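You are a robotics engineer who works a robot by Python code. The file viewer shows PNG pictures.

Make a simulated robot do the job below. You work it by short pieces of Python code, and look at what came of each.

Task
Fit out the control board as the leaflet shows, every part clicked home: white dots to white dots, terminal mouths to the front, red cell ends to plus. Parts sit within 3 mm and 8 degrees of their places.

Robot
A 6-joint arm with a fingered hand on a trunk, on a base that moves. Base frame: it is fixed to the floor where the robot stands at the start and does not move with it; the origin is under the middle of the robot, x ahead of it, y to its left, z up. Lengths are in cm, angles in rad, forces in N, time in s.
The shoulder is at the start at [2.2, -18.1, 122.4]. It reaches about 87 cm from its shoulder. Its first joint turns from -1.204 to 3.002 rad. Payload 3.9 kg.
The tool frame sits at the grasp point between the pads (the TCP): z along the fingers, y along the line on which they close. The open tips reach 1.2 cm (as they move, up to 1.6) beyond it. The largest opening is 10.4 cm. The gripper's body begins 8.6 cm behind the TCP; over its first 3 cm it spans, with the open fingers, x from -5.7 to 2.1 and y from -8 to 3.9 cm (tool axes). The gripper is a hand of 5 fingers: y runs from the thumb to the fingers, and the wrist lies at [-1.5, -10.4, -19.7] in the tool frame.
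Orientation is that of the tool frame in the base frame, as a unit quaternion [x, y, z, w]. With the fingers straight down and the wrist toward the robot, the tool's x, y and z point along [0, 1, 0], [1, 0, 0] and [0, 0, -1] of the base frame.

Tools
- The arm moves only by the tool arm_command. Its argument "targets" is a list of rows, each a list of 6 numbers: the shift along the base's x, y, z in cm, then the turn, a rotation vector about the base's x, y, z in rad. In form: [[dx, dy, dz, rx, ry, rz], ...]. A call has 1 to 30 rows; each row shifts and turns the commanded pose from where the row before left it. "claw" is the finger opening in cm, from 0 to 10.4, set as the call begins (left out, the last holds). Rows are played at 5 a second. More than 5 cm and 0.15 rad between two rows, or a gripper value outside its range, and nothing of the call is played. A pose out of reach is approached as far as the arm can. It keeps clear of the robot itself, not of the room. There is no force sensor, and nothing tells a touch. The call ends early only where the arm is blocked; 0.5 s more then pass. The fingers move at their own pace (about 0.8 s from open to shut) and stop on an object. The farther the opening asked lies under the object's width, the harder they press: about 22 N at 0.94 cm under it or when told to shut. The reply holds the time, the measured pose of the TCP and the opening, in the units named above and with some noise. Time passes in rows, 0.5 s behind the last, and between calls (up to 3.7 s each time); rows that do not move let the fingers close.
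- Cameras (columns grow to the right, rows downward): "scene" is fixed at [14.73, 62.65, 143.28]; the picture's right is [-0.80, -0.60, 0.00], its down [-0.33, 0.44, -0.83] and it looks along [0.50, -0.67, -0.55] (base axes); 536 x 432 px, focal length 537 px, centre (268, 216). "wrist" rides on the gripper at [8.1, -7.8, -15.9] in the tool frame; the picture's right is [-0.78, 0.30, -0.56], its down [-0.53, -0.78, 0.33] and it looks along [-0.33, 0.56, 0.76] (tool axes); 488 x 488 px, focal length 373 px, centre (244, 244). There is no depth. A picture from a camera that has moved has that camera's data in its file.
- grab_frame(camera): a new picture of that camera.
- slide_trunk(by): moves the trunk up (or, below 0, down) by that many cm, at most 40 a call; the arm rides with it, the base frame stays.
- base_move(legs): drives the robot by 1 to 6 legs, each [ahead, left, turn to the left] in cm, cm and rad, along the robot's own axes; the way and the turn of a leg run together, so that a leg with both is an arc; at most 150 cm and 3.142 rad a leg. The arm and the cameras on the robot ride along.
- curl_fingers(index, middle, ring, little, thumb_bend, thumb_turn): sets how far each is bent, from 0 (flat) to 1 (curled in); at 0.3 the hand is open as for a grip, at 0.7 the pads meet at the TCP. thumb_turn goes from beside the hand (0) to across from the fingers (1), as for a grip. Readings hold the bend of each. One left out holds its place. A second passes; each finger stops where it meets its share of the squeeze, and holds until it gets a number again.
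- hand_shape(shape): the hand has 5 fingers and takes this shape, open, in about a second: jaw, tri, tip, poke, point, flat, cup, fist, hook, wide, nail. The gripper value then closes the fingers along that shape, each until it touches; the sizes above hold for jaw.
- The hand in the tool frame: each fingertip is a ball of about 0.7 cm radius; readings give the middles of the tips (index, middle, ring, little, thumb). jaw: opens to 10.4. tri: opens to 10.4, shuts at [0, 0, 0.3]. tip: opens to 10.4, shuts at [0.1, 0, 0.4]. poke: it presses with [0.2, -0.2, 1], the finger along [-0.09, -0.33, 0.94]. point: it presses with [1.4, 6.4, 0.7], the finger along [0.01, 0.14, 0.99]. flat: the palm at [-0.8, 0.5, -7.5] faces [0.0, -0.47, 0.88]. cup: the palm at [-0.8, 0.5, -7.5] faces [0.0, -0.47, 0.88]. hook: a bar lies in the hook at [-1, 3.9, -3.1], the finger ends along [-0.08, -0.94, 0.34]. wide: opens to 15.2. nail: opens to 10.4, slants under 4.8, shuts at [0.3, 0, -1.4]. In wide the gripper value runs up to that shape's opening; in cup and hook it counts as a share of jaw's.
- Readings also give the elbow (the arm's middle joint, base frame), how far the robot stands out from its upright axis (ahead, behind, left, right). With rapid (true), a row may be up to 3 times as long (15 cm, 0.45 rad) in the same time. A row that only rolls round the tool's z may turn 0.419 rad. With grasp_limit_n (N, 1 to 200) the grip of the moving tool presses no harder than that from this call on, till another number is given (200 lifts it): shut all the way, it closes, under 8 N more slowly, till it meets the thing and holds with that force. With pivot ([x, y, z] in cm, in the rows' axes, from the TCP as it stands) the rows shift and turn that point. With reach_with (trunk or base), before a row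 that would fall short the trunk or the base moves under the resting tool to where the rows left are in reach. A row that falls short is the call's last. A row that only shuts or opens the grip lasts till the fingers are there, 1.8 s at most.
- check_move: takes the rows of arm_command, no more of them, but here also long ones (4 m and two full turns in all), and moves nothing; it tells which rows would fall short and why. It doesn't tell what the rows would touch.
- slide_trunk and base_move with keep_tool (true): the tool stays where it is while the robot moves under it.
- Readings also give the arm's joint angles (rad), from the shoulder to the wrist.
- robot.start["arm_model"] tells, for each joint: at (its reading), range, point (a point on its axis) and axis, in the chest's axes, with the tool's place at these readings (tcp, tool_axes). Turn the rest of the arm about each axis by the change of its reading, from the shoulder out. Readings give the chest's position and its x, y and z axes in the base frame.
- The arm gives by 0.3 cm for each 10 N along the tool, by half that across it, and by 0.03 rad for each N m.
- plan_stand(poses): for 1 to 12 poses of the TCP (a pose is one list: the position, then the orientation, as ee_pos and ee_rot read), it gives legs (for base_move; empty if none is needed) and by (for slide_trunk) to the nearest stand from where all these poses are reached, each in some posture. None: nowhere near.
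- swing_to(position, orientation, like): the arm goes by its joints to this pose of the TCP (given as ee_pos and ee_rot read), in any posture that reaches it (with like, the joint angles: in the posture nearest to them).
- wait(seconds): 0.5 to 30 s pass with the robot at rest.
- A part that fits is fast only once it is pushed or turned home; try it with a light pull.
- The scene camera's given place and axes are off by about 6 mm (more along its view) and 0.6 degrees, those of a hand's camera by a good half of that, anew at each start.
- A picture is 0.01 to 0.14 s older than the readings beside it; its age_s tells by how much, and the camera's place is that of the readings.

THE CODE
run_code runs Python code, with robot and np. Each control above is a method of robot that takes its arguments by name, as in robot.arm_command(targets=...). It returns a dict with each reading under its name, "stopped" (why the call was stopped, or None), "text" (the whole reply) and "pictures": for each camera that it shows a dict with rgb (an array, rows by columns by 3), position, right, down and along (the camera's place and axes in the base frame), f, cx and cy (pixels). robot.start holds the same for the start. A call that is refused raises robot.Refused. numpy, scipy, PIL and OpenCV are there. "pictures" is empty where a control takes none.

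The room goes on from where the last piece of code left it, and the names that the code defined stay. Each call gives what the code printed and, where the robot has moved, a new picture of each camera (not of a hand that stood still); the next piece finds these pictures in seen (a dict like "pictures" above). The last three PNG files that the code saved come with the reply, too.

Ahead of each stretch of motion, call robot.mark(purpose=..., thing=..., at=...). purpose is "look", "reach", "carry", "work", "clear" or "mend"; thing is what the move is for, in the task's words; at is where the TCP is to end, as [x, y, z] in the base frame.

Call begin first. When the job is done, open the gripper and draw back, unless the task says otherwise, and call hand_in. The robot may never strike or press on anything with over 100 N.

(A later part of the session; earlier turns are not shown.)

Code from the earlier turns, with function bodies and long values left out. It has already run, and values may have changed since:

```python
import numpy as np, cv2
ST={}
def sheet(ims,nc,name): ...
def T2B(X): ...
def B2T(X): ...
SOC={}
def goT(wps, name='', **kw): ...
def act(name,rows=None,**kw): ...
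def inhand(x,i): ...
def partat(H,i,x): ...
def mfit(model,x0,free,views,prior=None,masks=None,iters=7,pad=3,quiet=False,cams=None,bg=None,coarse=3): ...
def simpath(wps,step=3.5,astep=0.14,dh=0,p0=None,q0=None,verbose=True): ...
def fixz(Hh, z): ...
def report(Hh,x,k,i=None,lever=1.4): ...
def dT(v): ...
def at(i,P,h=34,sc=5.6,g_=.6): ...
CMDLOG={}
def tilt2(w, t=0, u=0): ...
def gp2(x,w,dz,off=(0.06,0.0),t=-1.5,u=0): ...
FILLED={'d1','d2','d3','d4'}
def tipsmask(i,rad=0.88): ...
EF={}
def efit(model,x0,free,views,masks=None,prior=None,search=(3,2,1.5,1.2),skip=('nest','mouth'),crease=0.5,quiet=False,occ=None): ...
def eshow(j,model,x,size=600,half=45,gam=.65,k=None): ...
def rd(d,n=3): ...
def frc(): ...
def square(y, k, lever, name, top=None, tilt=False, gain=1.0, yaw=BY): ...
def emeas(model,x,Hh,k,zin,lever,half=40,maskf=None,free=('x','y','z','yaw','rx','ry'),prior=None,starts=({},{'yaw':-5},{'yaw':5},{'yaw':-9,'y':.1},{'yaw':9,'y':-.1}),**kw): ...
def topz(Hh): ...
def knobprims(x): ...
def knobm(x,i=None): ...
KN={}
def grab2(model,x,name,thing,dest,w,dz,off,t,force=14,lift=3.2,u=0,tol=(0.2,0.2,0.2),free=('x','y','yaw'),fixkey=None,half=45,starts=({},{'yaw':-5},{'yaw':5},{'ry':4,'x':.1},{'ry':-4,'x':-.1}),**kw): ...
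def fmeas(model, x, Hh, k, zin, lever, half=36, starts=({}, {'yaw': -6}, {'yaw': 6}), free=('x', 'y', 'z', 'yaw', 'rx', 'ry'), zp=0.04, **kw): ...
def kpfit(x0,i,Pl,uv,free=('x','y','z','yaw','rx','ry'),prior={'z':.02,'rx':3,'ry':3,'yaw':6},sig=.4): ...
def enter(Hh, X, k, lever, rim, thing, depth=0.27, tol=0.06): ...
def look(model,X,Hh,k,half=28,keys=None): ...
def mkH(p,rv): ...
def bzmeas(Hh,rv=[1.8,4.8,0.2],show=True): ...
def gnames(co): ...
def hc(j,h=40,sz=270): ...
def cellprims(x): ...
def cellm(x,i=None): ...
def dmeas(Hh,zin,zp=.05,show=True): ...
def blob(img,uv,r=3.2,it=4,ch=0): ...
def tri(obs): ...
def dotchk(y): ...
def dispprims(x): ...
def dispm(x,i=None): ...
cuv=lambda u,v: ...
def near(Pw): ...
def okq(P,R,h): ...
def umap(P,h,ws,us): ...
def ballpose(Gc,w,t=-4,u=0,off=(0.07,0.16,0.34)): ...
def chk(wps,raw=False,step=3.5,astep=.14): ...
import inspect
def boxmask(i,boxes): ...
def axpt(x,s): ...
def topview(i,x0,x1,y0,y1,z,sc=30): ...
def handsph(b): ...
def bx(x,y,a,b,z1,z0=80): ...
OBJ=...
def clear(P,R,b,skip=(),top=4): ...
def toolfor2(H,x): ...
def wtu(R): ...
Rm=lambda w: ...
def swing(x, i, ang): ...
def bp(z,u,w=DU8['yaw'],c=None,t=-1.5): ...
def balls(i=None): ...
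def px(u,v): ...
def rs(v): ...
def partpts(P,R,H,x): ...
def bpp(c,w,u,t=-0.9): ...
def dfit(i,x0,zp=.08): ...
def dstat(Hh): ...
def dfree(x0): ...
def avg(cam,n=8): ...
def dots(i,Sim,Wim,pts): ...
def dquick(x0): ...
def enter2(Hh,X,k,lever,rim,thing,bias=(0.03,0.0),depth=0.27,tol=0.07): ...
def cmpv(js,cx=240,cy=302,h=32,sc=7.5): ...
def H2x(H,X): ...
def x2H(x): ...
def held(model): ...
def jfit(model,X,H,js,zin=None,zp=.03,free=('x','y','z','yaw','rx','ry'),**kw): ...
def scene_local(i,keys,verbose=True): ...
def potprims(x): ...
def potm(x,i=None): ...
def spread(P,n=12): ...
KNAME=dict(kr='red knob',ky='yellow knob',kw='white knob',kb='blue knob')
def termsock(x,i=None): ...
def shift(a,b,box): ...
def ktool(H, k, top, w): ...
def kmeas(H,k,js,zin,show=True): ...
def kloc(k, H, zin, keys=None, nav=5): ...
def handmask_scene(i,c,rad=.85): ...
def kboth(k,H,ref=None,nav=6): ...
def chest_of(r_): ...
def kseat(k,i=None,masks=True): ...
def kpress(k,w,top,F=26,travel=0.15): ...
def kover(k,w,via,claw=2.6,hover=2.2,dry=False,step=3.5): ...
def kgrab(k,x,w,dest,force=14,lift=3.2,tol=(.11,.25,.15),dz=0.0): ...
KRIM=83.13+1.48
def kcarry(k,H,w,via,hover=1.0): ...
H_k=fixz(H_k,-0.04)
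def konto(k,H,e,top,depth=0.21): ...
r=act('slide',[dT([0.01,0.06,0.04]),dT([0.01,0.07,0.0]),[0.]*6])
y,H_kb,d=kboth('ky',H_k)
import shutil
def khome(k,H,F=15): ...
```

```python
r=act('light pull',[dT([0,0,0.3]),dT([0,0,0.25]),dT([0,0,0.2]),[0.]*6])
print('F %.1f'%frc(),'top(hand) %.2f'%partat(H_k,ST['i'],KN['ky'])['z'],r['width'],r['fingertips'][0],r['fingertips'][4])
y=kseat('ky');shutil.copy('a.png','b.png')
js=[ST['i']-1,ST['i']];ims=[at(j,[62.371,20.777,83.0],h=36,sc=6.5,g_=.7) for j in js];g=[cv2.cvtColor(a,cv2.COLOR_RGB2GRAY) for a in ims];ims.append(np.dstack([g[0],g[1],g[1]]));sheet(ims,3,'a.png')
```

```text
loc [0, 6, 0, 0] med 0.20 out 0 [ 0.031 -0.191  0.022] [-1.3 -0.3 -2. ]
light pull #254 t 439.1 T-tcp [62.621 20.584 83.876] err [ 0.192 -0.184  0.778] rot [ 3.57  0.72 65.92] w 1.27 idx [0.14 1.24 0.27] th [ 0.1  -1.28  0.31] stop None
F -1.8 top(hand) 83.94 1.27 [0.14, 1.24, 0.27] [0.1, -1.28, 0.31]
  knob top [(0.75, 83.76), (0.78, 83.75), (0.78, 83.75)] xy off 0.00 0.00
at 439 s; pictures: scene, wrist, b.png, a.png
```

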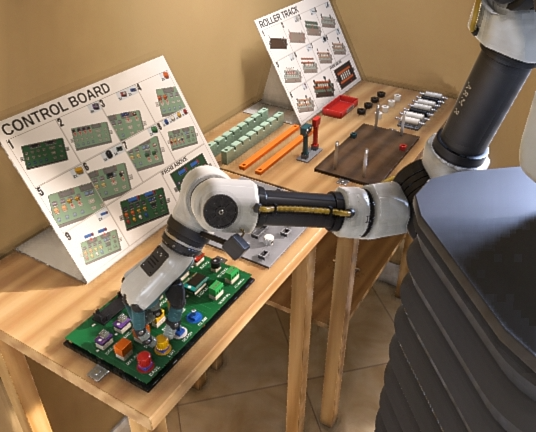

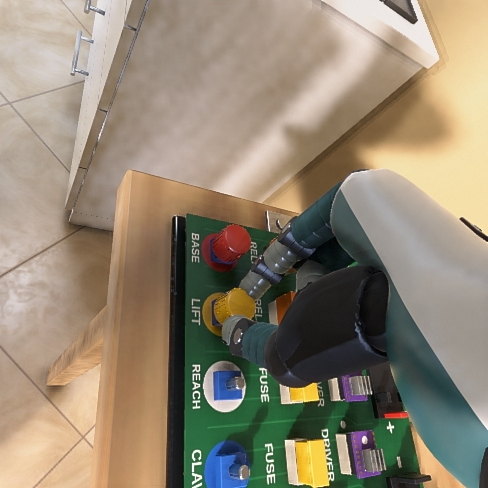

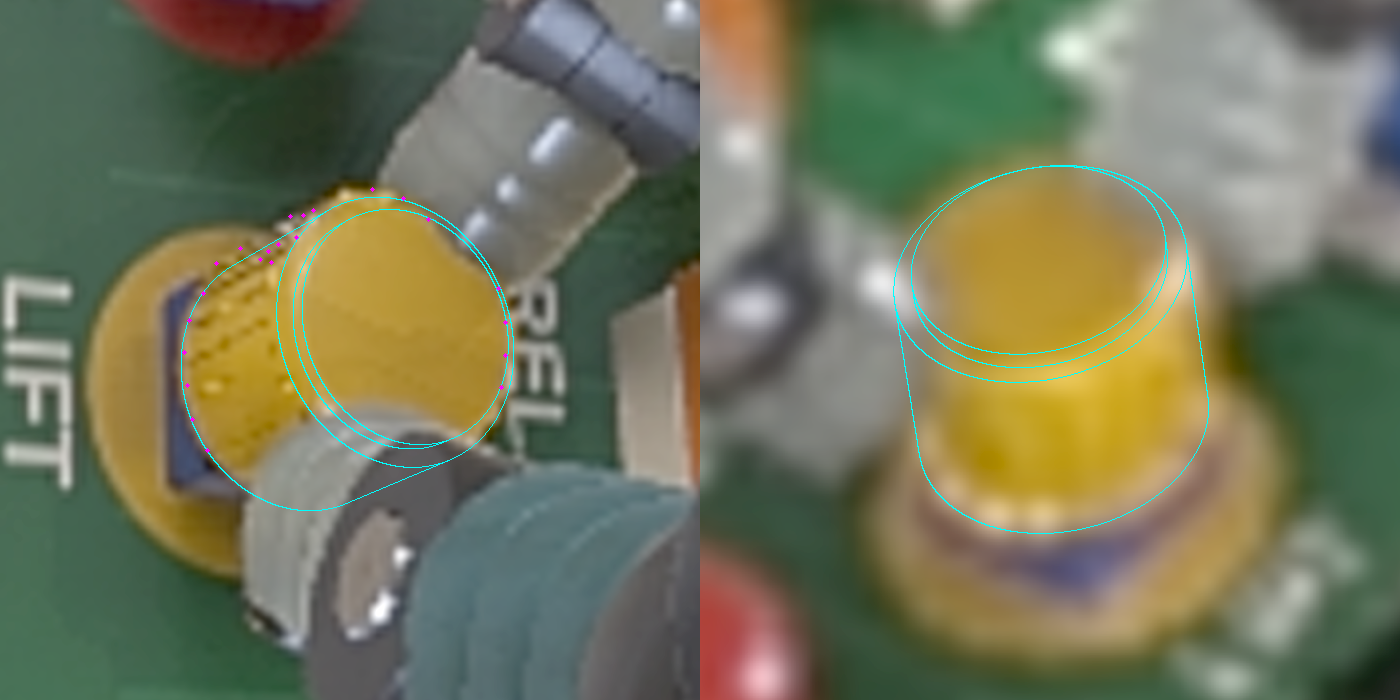

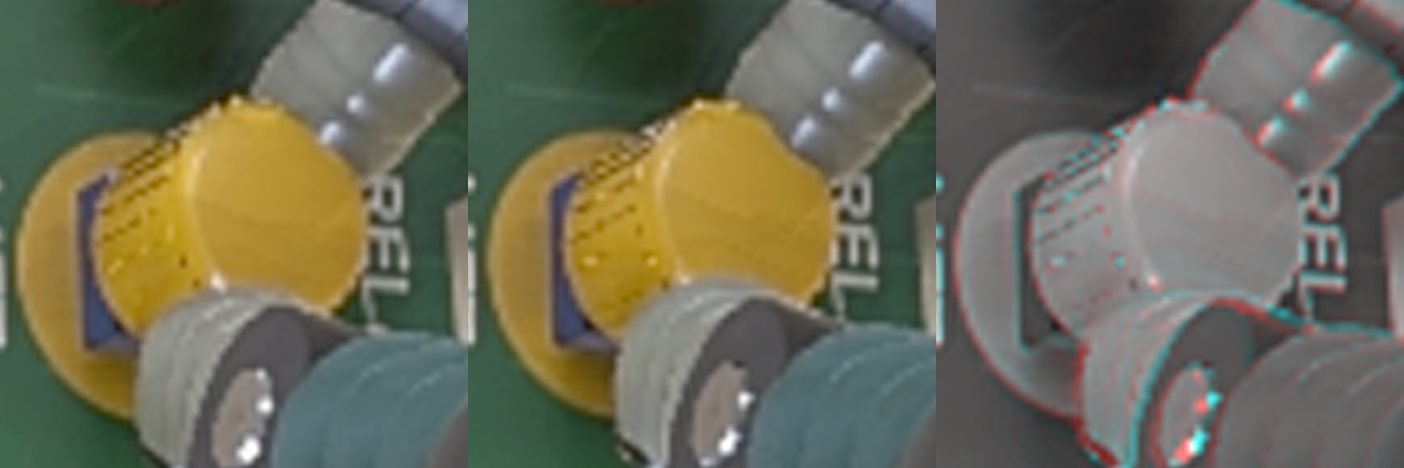

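```python
robot.mark(purpose='clear',thing='yellow knob',at=(ST['p']+[0,0,2.0]).tolist())
r=act('off ky',[dT([0,0,-0.1]),[0.]*6,dT([0,0,.4]),dT([0,0,.8]),dT([0,0,1.0])],claw=2.3)
y=kseat('ky');shutil.copy('a.png','b.png');FILLED.add('ky');OBJ['ky']=bx(62.371,20.777,.9,.9,83.8)
for w_ in(-45,-55,-65):
    G_=gp2(KN['kw'],w_,0,off=(0.0,0.17),t=-2);print(w_,okq(*G_,46.6),clear(*G_,1.95,skip=('kw',),top=3))
kover('kw',-52,[([62.8,18.5,86.6],tilt2(60,-2,0)),([63.2,4,86.7],tilt2(3,-2,0)),([62.9,-8.5,85.7],tilt2(-44,-2,0))],dry=True)
```

```text
loc [0, 7, 0, 0] med 0.11 out 0 [-0.013 -0.143  0.057] [-1.1 -0.1 -1.7]
off ky #255 t 440.6 T-tcp [62.609 20.503 86.068] err [ 0.18  -0.265  0.869] rot [ 3.44  0.65 65.9 ] w 2.42 idx [0.14 1.8  0.36] th [ 0.03 -1.88  0.33] stop None
  knob top [(0.56, 83.77), (0.57, 83.77), (0.57, 83.77)] xy off -0.00 0.01
-45 (np.float64(0.3031132827885993), np.float64(0.4723358643362493)) [(0.43, 'n1', 'indexT'), (1.26, 'mat', 'thumb'), (2.0, 'nr', 'indexT')]
-55 (np.float64(0.3148010686797843), np.float64(0.4026644571848408)) [(0.64, 'n1', 'indexT'), (1.26, 'mat', 'thumb'), (1.69, 'nr', 'indexT')]
-65 (np.float64(0.3226691195272359), np.float64(0.28466386899206664)) [(0.9, 'n1', 'indexT'), (1.26, 'mat', 'thumb'), (1.39, 'nr', 'indexT')]
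rows 17 sig 0.31 lim 0.46 body 0.22 maxstep 0.16 end [-0.412  0.483  1.791 -0.222 -1.495  1.821]
(17, 'every row is in reach')
at 441 s; pictures: scene, wrist, a.png, b.png
```

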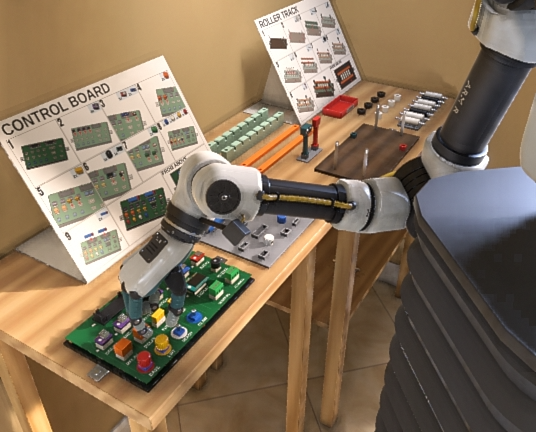

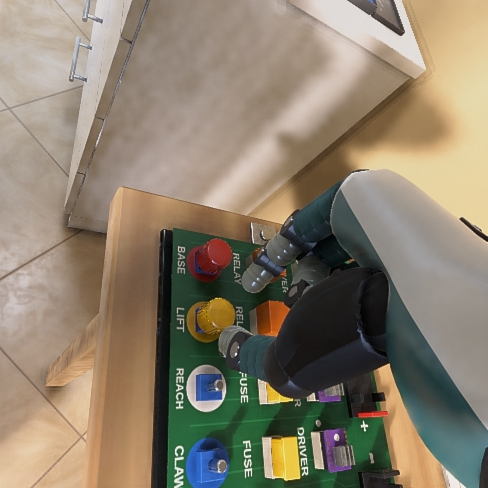

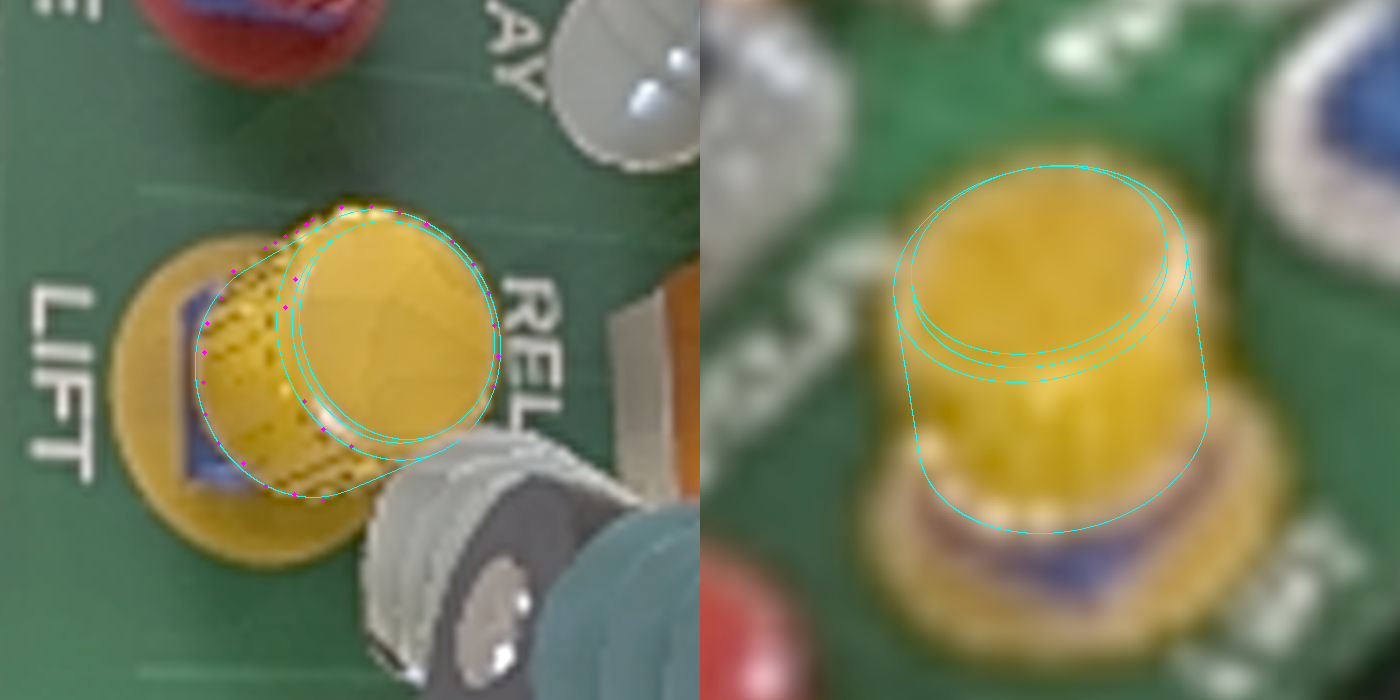

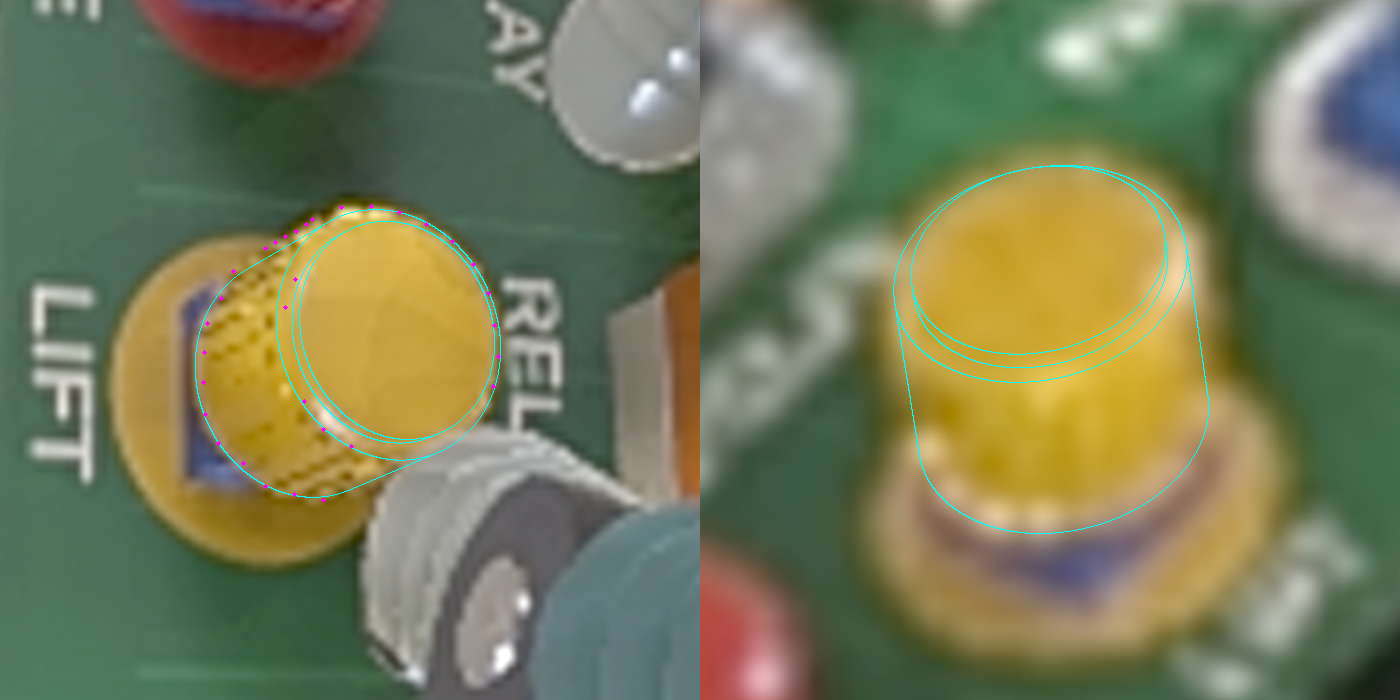

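```python
KOFF=(-0.04,0.17)
exec(inspect.getsource(kover).replace('off=(0.04,0.17)','off=KOFF')) if False else None
def kover(k,w,via,claw=2.6,hover=2.2,dry=False,step=3.5):
    GP=gp2(KN[k],w,-0.02,off=KOFF,t=-2);wps=via+[(GP[0]+[0,0,hover],GP[1])];Q=simpath(wps+[GP]);print(chk(wps+[GP]))
    if dry or Q is None:return
    robot.mark(purpose='reach',thing=KNAME[k],at=T2B(GP[0]).tolist())
    goT(wps,'over '+k,claw=claw,extra=1,astep=.14,step=step)
    i=ST['i'];y=efit(knobm,KN[k],['x','y'],[i],masks={i:tipsmask(i)},skip=('cap',));ym=mfit(knobm,KN[k],['x','y'],[i],masks={i:tipsmask(i)},iters=4)
    sheet([eshow(i,knobm,y,600,45)],1,'a.png');print(ST['r']['fingertips'][0],ST['r']['fingertips'][4]);return dict(y,x=(y['x']+ym['x'])/2,y=(y['y']+ym['y'])/2)
def kgrab(k,x,w,dest,force=14,lift=3.2,tol=(.11,.25,.15),dz=-0.02):
    GP=gp2(x,w,dz,off=KOFF,t=-2);d0=B2T(ST['p'])[2]-GP[0][2]
    goT([(GP[0]+[0,0,d0*.6],GP[1]),GP],'at '+k,step=1.1,extra=1)
    i=ST['i'];y=efit(knobm,x,['x','y'],[i],masks={i:tipsmask(i)},prior={'x':.05,'y':.05},skip=('cap',))
    want=GP[1].T@(T2B([x['x'],x['y'],x['z']])-T2B(GP[0]));got,Rh=inhand(dict(y,yaw=w),i);d=got-want;print('  grasp error in tool axes',d,'got',got,'ez %.2f'%(ST['p'][2]-ST['cp'][2]))
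    if (np.abs(d)>tol).any():
        v=ST['R']@(d*0.7);act('nudge',[[float(a) for a in v]+[0.,0,0]]);i=ST['i'];y=efit(knobm,y,['x','y'],[i],masks={i:tipsmask(i)},prior={'x':.05,'y':.05},skip=('cap',));got,Rh=inhand(dict(y,yaw=w),i);print('  corrected',got)
    robot.mark(purpose='carry',thing=KNAME[k],at=T2B(dest).tolist())
    act('lift '+k,[[0.]*6,[0,0,.1*lift,0,0,0],[0,0,.35*lift,0,0,0],[0,0,.55*lift,0,0,0]],claw=0.0,grasp_limit_n=force)
    i=ST['i'];out=[]
    for s in((0,0),(.15,0),(-.12,0),(0,.12),(0,-.12),(.3,0)):
        H0_=(np.array([got[0]+s[0],0.12+s[1],got[2]]),Rh);Hk,yk=jfit(knobm,x,H0_,[i],free=('x','y','z','rx','ry'),skip=('cap',),quiet=True,search=(4,3,2,1.5,1.2));out.append((yk['cost'],Hk,yk,EF['ob']))
    out.sort(key=lambda a:a[0]);_,Hk,yk,EF['ob']=out[0];print('  costs',[round(float(o[0]),2) for o in out],'in hand',rd({q:yk[q] for q in('x','y','z','rx','ry')}),'as grasped',rd({q:H2x((got,Rh),x)[q] for q in('x','y','z','rx','ry')}))
    print('  ',ST['r']['width'],ST['r']['fingertips'][0],ST['r']['fingertips'][4]);scene_local(i,[])
    sheet([eshow(i,held(knobm),yk,700,40),eshow('S%d'%i,held(knobm),yk,700,14)],2,'a.png');return Hk,(got,Rh)
kw_=kover('kw',-47,[([62.8,18.5,86.6],tilt2(60,-2,0)),([63.2,4,86.7],tilt2(5,-2,0)),([62.9,-8.5,85.7],tilt2(-40,-2,0))],claw=2.45)
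```

```text
rows 16 sig 0.30 lim 0.50 body 0.22 maxstep 0.17 end [-0.445  0.499  1.806 -0.225 -1.432  1.776]
(16, 'every row is in reach')
  loc [2, 0, 0, 1] med 0.15 out 0 [ 0.107  0.023 -0.01 ] [ 0.2 -0.8 -0.3]
over kw #256 t 444.8 T-tcp [ 62.923 -10.584  84.135] err [0.221 0.009 0.89 ] rot [ -0.94  -2.83 -46.8 ] w 2.62 idx [0.   1.93 0.47] th [ 0.01 -2.02  0.37] stop None
  E: x=62.963(0.01) y=-11.026(0.01) cost 0.42 n 30
x=62.964 y=-11.067 rms 5.0 [256]
[0.0, 1.93, 0.47] [0.01, -2.02, 0.37]
at 445 s; pictures: scene, wrist, a.png
```

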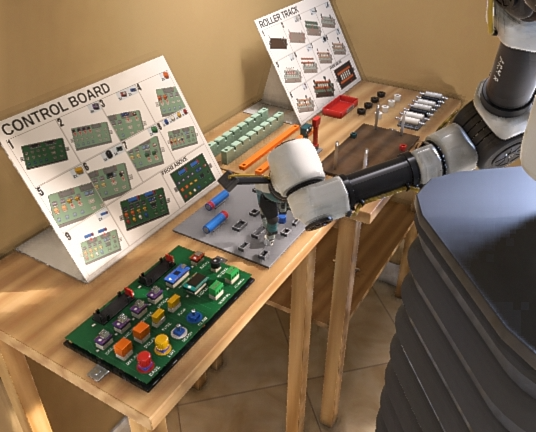

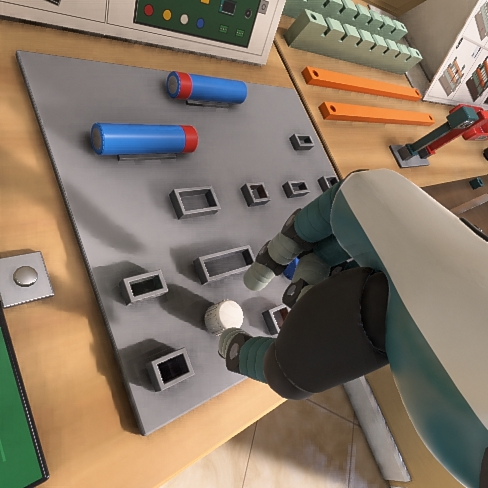

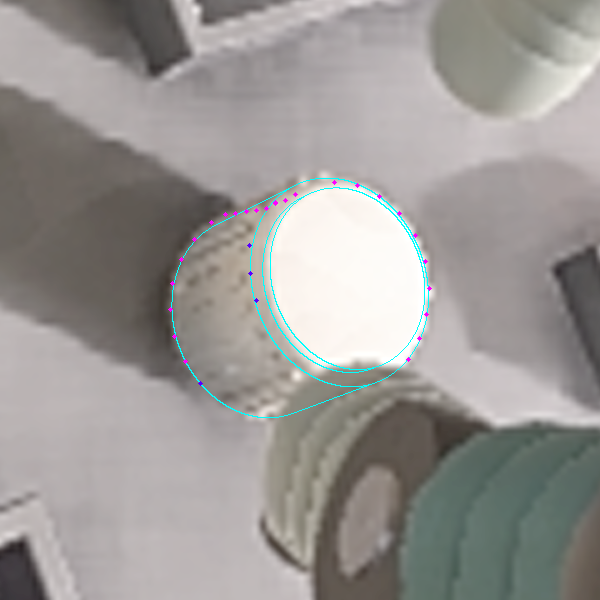

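```python
H_k,H_k0=kgrab('kw',dict(kw_,y=kw_['y']+0.04),-47,[SOC['kw']['x'],SOC['kw']['y'],83.7])
```

```text
loc [0, 0, 0, 1] med 0.06 out 0 [ 0.073  0.054 -0.004] [ 0.4 -0.5  0.6]
at kw #257 t 446.0 T-tcp [ 62.978 -10.678  81.794] err [0.322 0.187 0.77 ] rot [ -1.17  -1.92 -47.31] w 2.63 idx [0.   1.93 0.47] th [ 0.01 -2.02  0.37] stop None
  E: x=62.946(0.01) y=-10.987(0.02) cost 0.58 n 38
  grasp error in tool axes [-0.194  0.041 -0.117] got [-0.234  0.211 -0.137] ez 0.77
  loc [0, 0, 0, 1] med 0.05 out 0 [ 0.054  0.049 -0.009] [ 0.4 -0.3  0.5]
nudge #258 t 446.6 T-tcp [ 62.89  -10.883  81.758] err [0.317 0.092 0.651] rot [ -1.14  -1.84 -47.32] w 2.63 idx [0.   1.93 0.47] th [ 0.01 -2.02  0.37] stop None
  E: x=62.955(0.01) y=-10.993(0.02) cost 0.42 n 34
  corrected [-0.027  0.131 -0.177]
  loc [2, 0, 0, 2] med 0.07 out 0 [0.049 0.027 0.007] [ 0.2 -0.6  0. ]
lift kw #259 t 448.6 T-tcp [ 62.858 -10.737  84.981] err [0.285 0.238 0.674] rot [ -1.25  -1.95 -47.34] w 1.36 idx [-0.01  1.41  0.44] th [ 0.01 -1.34  0.28] stop None
  costs [0.36, 0.36, 0.37, 0.37, 0.37, 0.38] in hand {'x': 0.078, 'y': 0.183, 'z': -0.18, 'rx': -0.451, 'ry': 2.441} as grasped {'x': -0.027, 'y': 0.131, 'z': -0.177, 'rx': 0.306, 'ry': 2.077}
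   1.36 [-0.01, 1.41, 0.44] [0.01, -1.34, 0.28]
at 449 s; pictures: scene, wrist, a.png
```

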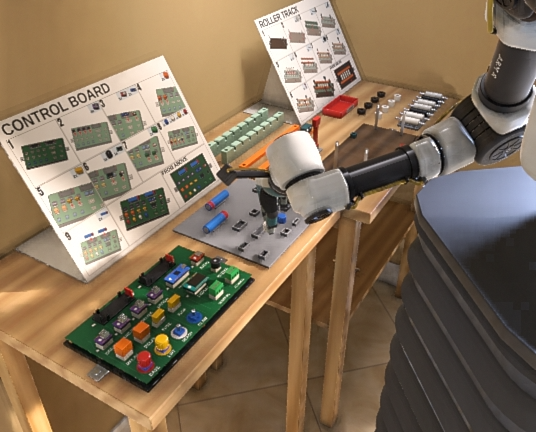

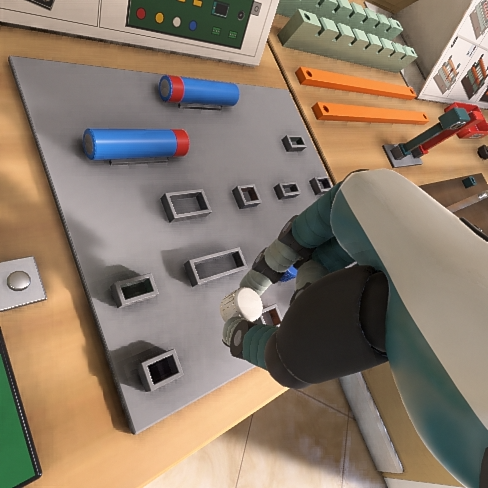

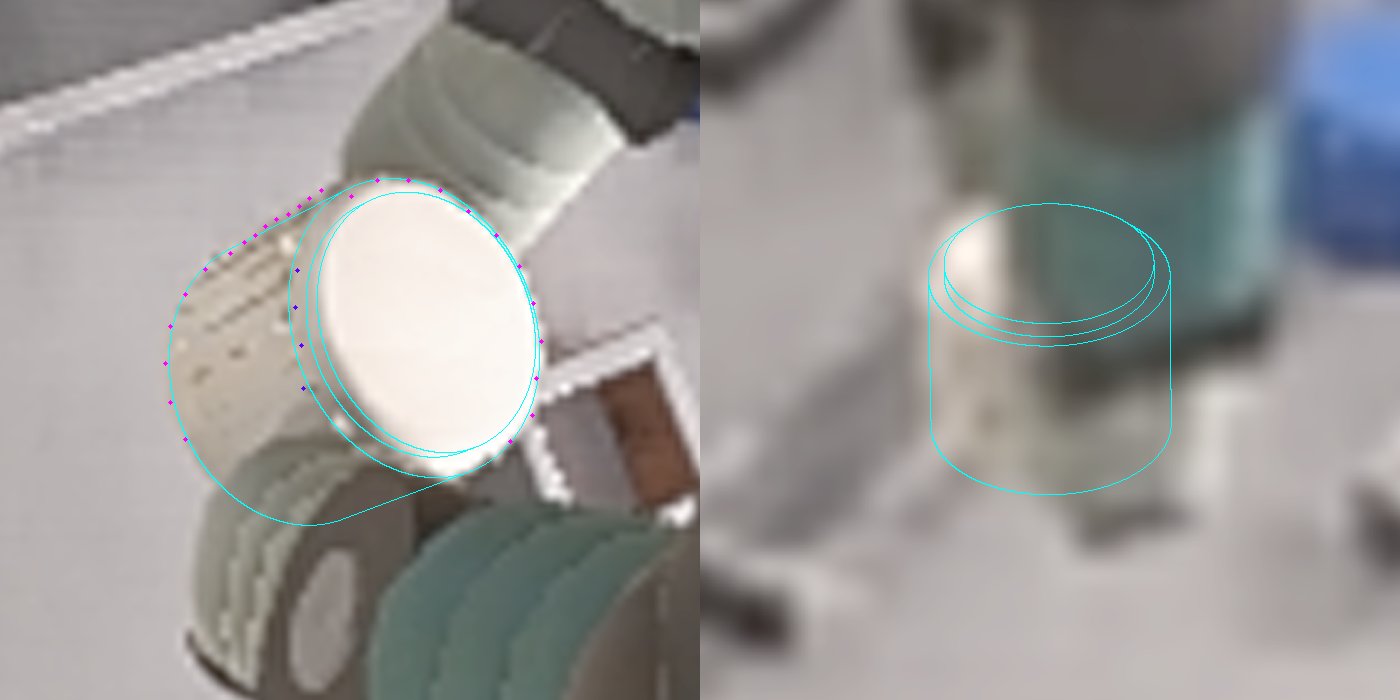

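```python
H_k=(H_k[0],H_k0[1])
H_k,H_kb=kcarry('kw',H_k,55,[([62.9,-8.5,86.2],tilt2(-40,-2,0)),([63.0,4.5,86.7],tilt2(12,-2,0))])
```

```text
[62.313 16.795 84.424] {'w': np.float64(55.0), 'u': np.float64(-0.3), 't': np.float64(-2.1)} [(0.5, 'ky', 'indexT'), (1.35, 'r2', 'indexT'), (1.68, 'f1', 'indexT')]
(15, 'every row is in reach')
rows 15 sig 0.30 lim 0.46 body 0.22 maxstep 0.17 end [-0.129  0.239  1.904  0.359 -1.093 -0.192]
  loc [0, 6, 0, 0] med 0.15 out 0 [-0.025 -0.044  0.092] [ 0.1  0.1 -0.8]
carry kw #260 t 452.9 T-tcp [62.154 16.348 85.695] err [ 0.125 -0.209  0.944] rot [ 1.81 -2.14 55.1 ] w 1.46 idx [-0.01  1.41  0.44] th [ 0.01 -1.34  0.28] stop None
  costs [0.27, 0.27, 0.27, 0.27, 0.27] in hand {'x': 0.144, 'y': 0.16, 'z': -0.184, 'rx': -0.394, 'ry': 2.122}
  part at 62.127 16.554 85.883  tip off -0.220 -0.417  rx 0.2 ry -0.5 yaw 55.4
   1.46 [-0.01, 1.41, 0.44] [0.01, -1.34, 0.28] F 0.0
  pots seen shifted by [[-0.01, -0.0, 47.0], [0.0, 0.0, 174.0]] -> tip off [-0.219 -0.417] top 85.88
  E: x=62.063(0.05) y=16.532(0.02) z=85.960(0.05) rx=0.551(1.21) ry=-0.366(1.61) cost 0.24 n 45
  both: top 85.96 (was 85.88) tip off [-0.277 -0.438] rx 0.6 ry -0.4
  in hand (both) [ 0.182  0.111 -0.259]
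at 453 s; pictures: scene, wrist, a.png
```

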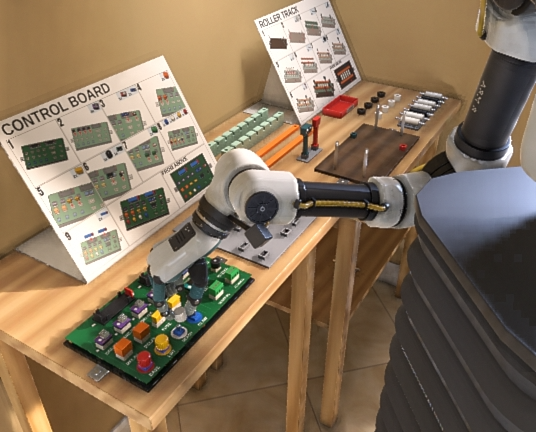

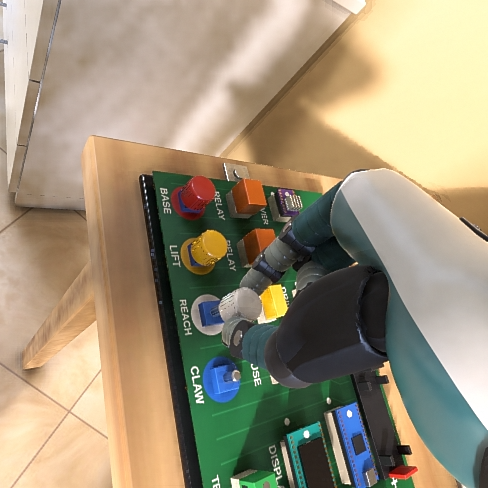

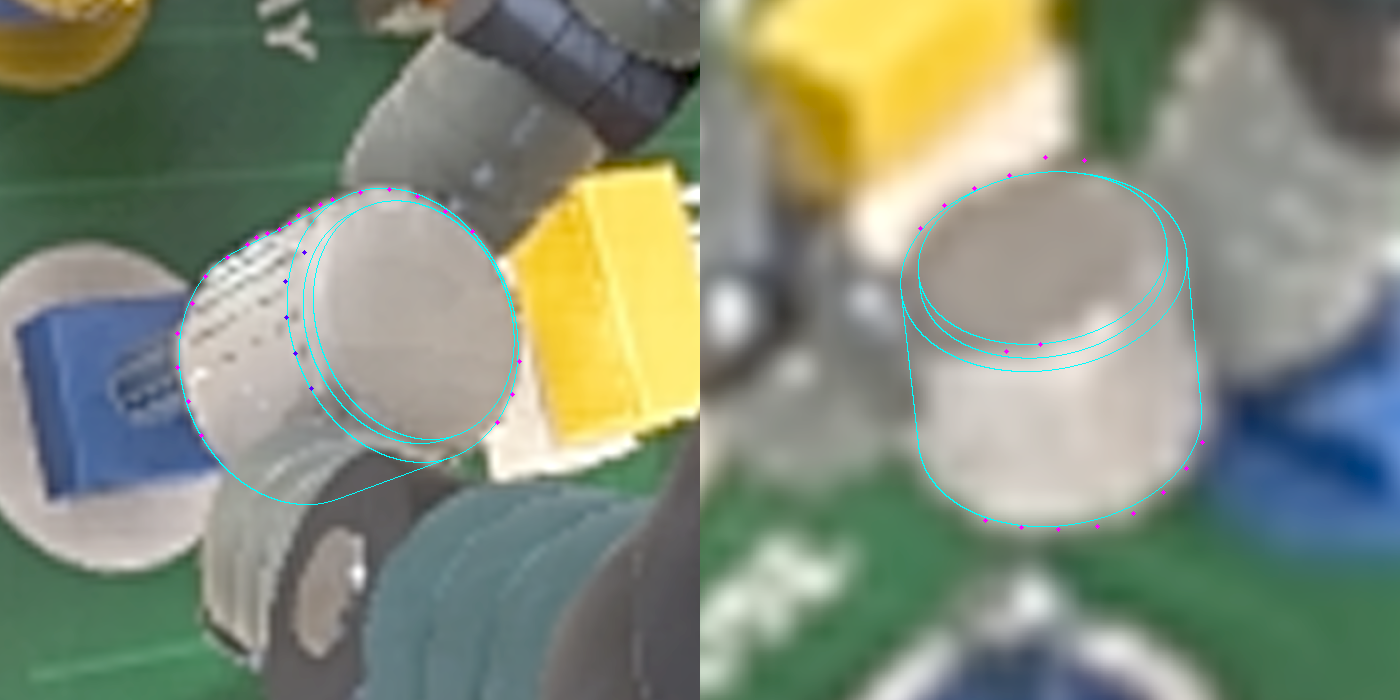

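```python
import inspect
print(ST['i'],B2T(ST['p']),ST['p']-ST['cp'],ST['ez'],H_k)
```

```text
260 [62.154 16.348 85.695] [ 0.146 -0.194  0.944] 0.9441864418359529 (array([ 0.142,  0.162, -0.18 ]), array([[ 0.006,  1.   ,  0.007],
       [ 0.999, -0.006,  0.037],
       [ 0.037,  0.007, -0.999]]))
at 453 s; pictures: none, as the robot has not moved
```

```python
H_k=fixz(H_k,-0.22)
y=report(H_k,KN['kw'],'kw',lever=1.46)
act('lower kw',[dT([0.12,0.2,-0.55]),dT([0.12,0.2,-0.47]),[0.]*6])
ST['ez']=ST['p'][2]-ST['cp'][2]
y,Hb,d=kboth('kw',H_k);print(Hb[0],ST['p']-ST['cp'])
```

```text
part at 62.096 16.547 85.923  tip off -0.250 -0.424  rx 0.2 ry -0.5 yaw 55.4
  loc [0, 6, 0, 0] med 0.13 out 0 [-0.022 -0.109  0.005] [ 0.1  0.8 -2.8]
lower kw #261 t 453.7 T-tcp [62.384 16.769 84.503] err [ 0.116 -0.188  0.773] rot [ 1.67 -1.94 55.08] w 1.46 idx [-0.01  1.41  0.44] th [ 0.01 -1.34  0.28] stop None
  pots seen shifted by [[0.01, -0.01, 51.0], [0.01, 0.0, 114.0]] -> tip off [-0.028 -0.007] top 84.73
  E: x=62.319(0.06) y=16.976(0.02) z=84.738(0.06) rx=0.034(1.18) ry=-0.357(1.65) cost 0.29 n 48
  both: top 84.74 (was 84.73) tip off [-0.022 -0.008] rx 0.0 ry -0.4
[ 0.169  0.144 -0.228] [ 0.135 -0.175  0.773]
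at 454 s; pictures: scene, wrist, a.png
```

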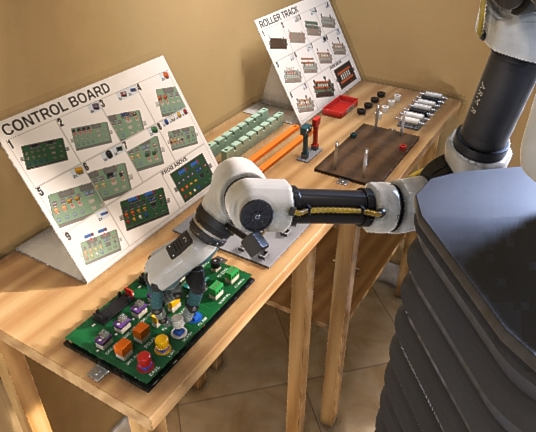

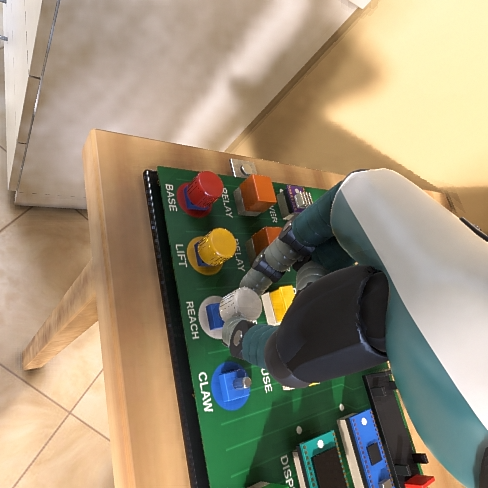

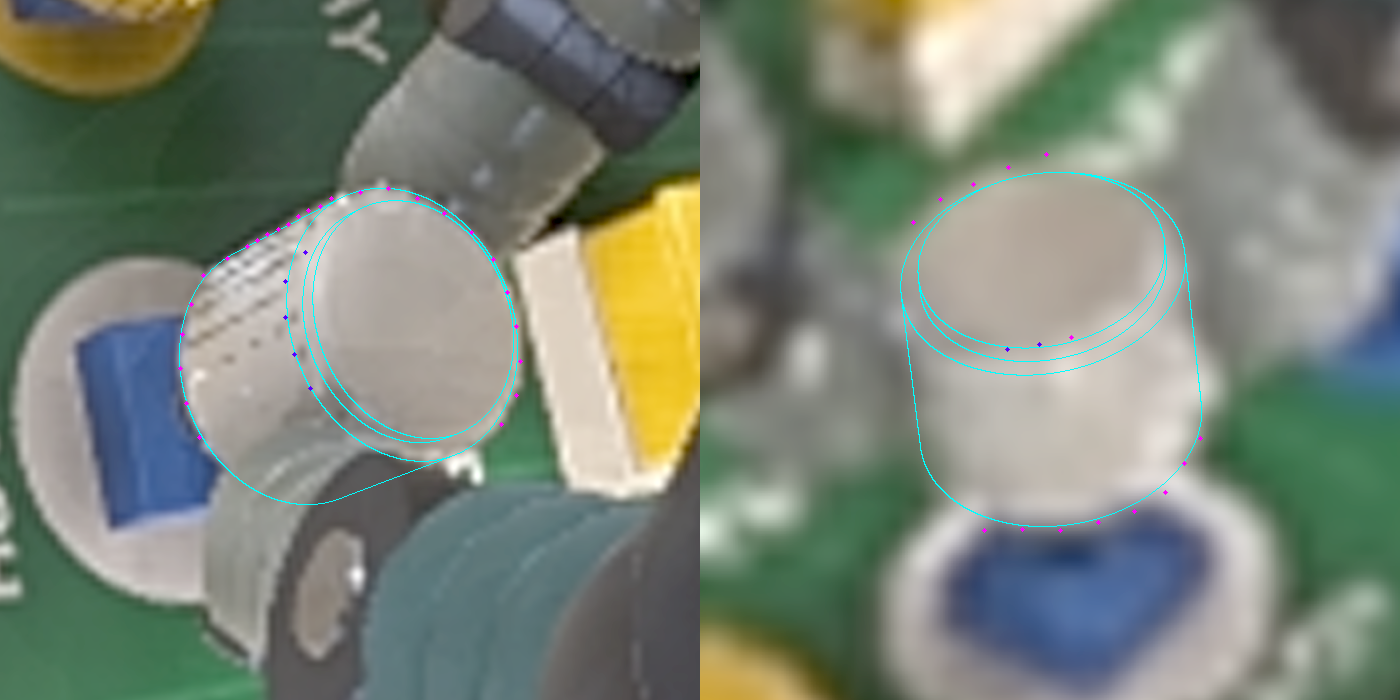

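```python
y=konto('kw',H_k,np.array([0.02,-0.04]),84.735)
```

```text
loc [0, 5, 0, 0] med 0.11 out 0 [ 0.022 -0.097  0.026] [-0.6 -0.2 -1.7]
onto shaft #262 t 454.7 T-tcp [62.414 16.791 84.263] err [ 0.166 -0.206  0.868] rot [ 1.71 -2.16 55.  ] w 1.46 idx [-0.01  1.41  0.44] th [ 0.01 -1.34  0.28] stop None
  pots seen shifted by [[-0.01, -0.0, 49.0], [0.0, 0.0, 108.0]] -> tip off [0.013 0.017] top 84.49
  E: x=62.341(0.06) y=17.016(0.02) z=84.509(0.06) rx=-0.073(1.24) ry=-0.596(1.85) cost 0.37 n 43
  both: top 84.51 (was 84.49) tip off [0.006 0.03 ] rx -0.1 ry -0.6
   [ 0.191  0.153 -0.237] [-0.01, 1.41, 0.44] [0.01, -1.34, 0.28] F 3.2
at 455 s; pictures: scene, wrist, b.png, a.png
```

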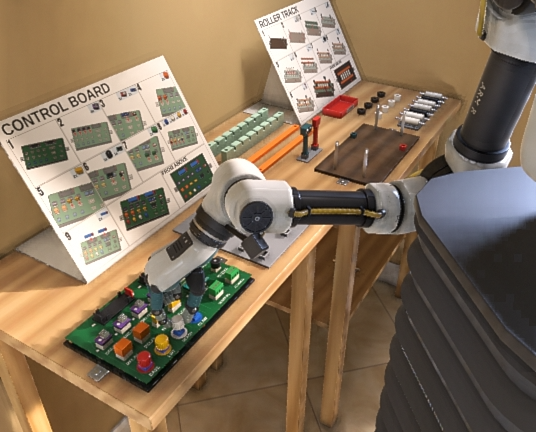

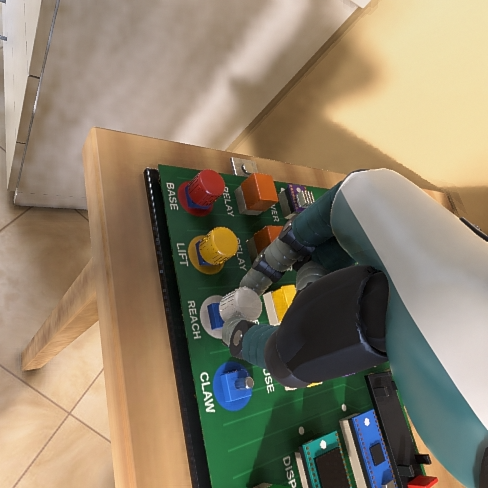

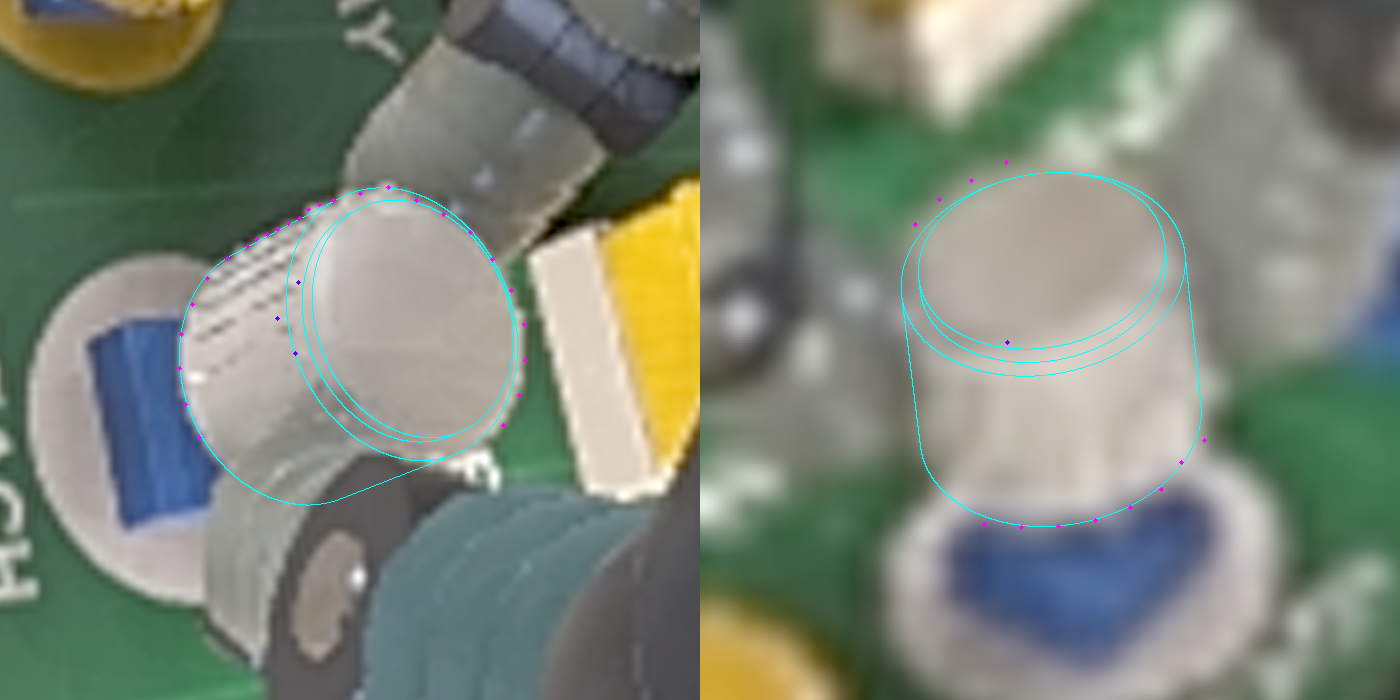

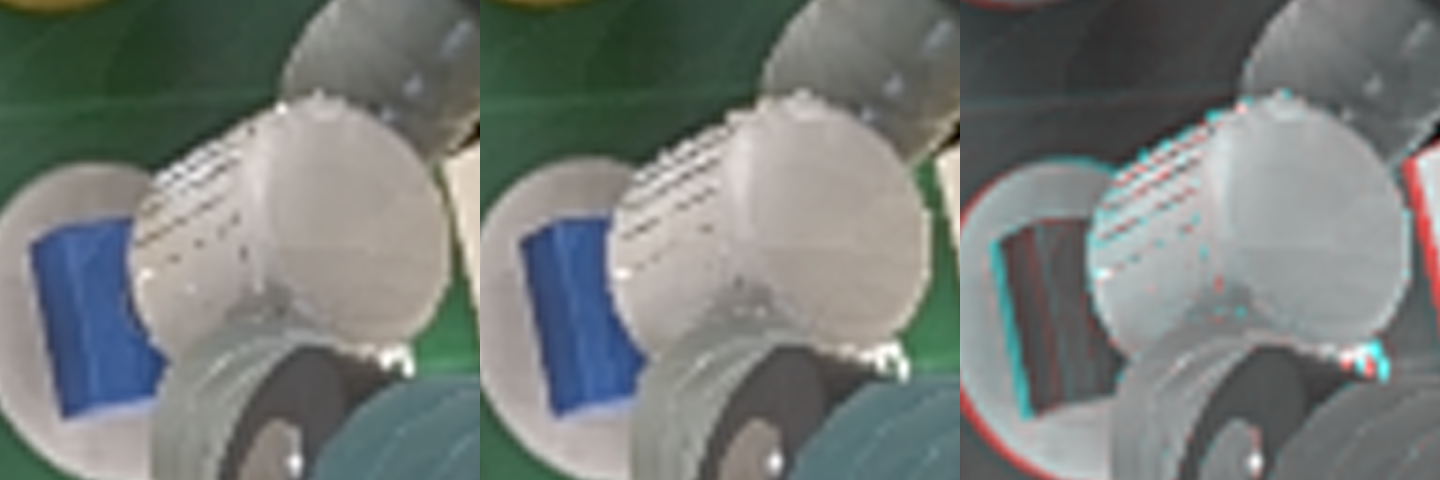

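```python
y=khome('kw',H_k)
```

```text
loc [0, 5, 0, 0] med 0.09 out 0 [-0.028 -0.038  0.061] [-0.1 -0.2 -1.3]
on shaft #263 t 455.5 T-tcp [62.412 16.8   83.927] err [ 0.163 -0.196  0.903] rot [ 1.71 -2.03 54.98] w 1.46 idx [-0.01  1.41  0.44] th [ 0.01 -1.34  0.28] stop None
  F 4.3 top 84.15
  loc [0, 4, 0, 0] med 0.12 out 0 [-0.009 -0.087 -0.004] [-0.6 -0.  -2.3]
push #264 t 457.0 T-tcp [62.378 16.861 83.257] err [ 0.129 -0.136  1.017] rot [ 1.68 -2.21 54.99] w 1.53 idx [0.05 1.38 0.27] th [ 0.07 -1.34  0.32] stop None
  F 8.1 top(hand) 83.48 1.53 [0.05, 1.38, 0.27] [0.07, -1.34, 0.32]
  knob top [(0.53, 83.71), (0.55, 83.71), (0.55, 83.71)] xy off -0.00 0.01
at 457 s; pictures: scene, wrist, a.png
```

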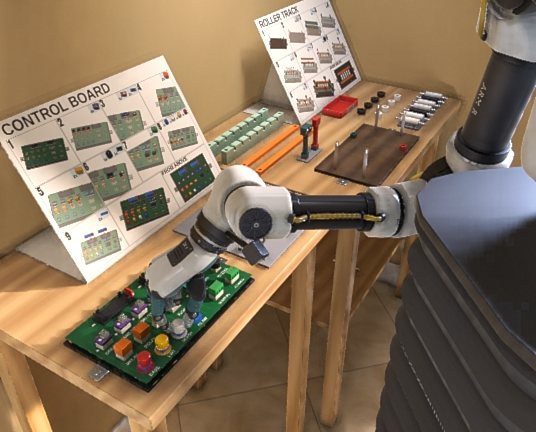

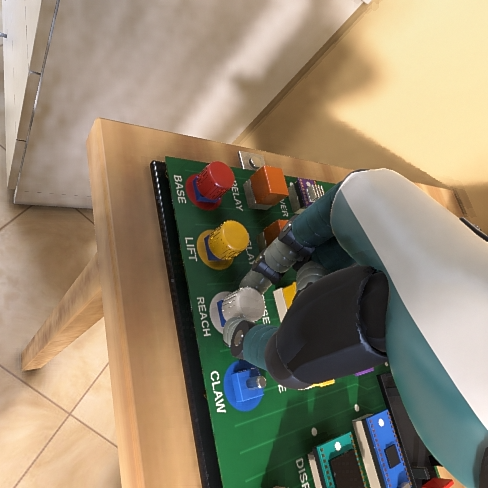

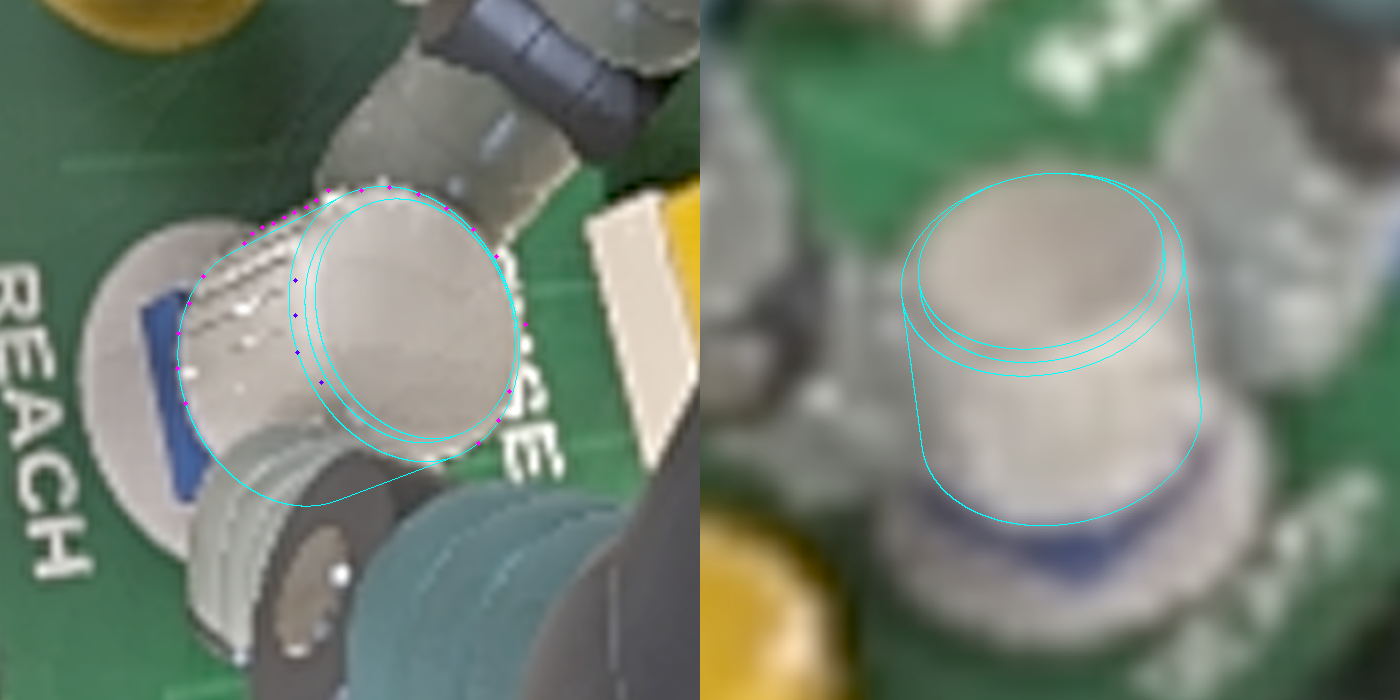

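```python
for k in('kr','ky'):kseat(k)
print(type(CMDLOG),len(CMDLOG))
for c in CMDLOG[-34:]:
    print(str(c)[:330])
```

```text
knob top [(0.51, 83.74), (0.51, 83.74), (0.52, 83.74)] xy off 0.00 -0.01
  knob top [(0.6, 83.79), (0.61, 83.78), (0.61, 83.79)] xy off -0.01 0.01
<class 'dict'> 210
Traceback (most recent call last):
  File "code395", line 3, in <module>
    for c in CMDLOG[-34:]:
             ~~~~~~^^^^^^
KeyError: slice(-34, None, None)
at 457 s; pictures: a.png
```

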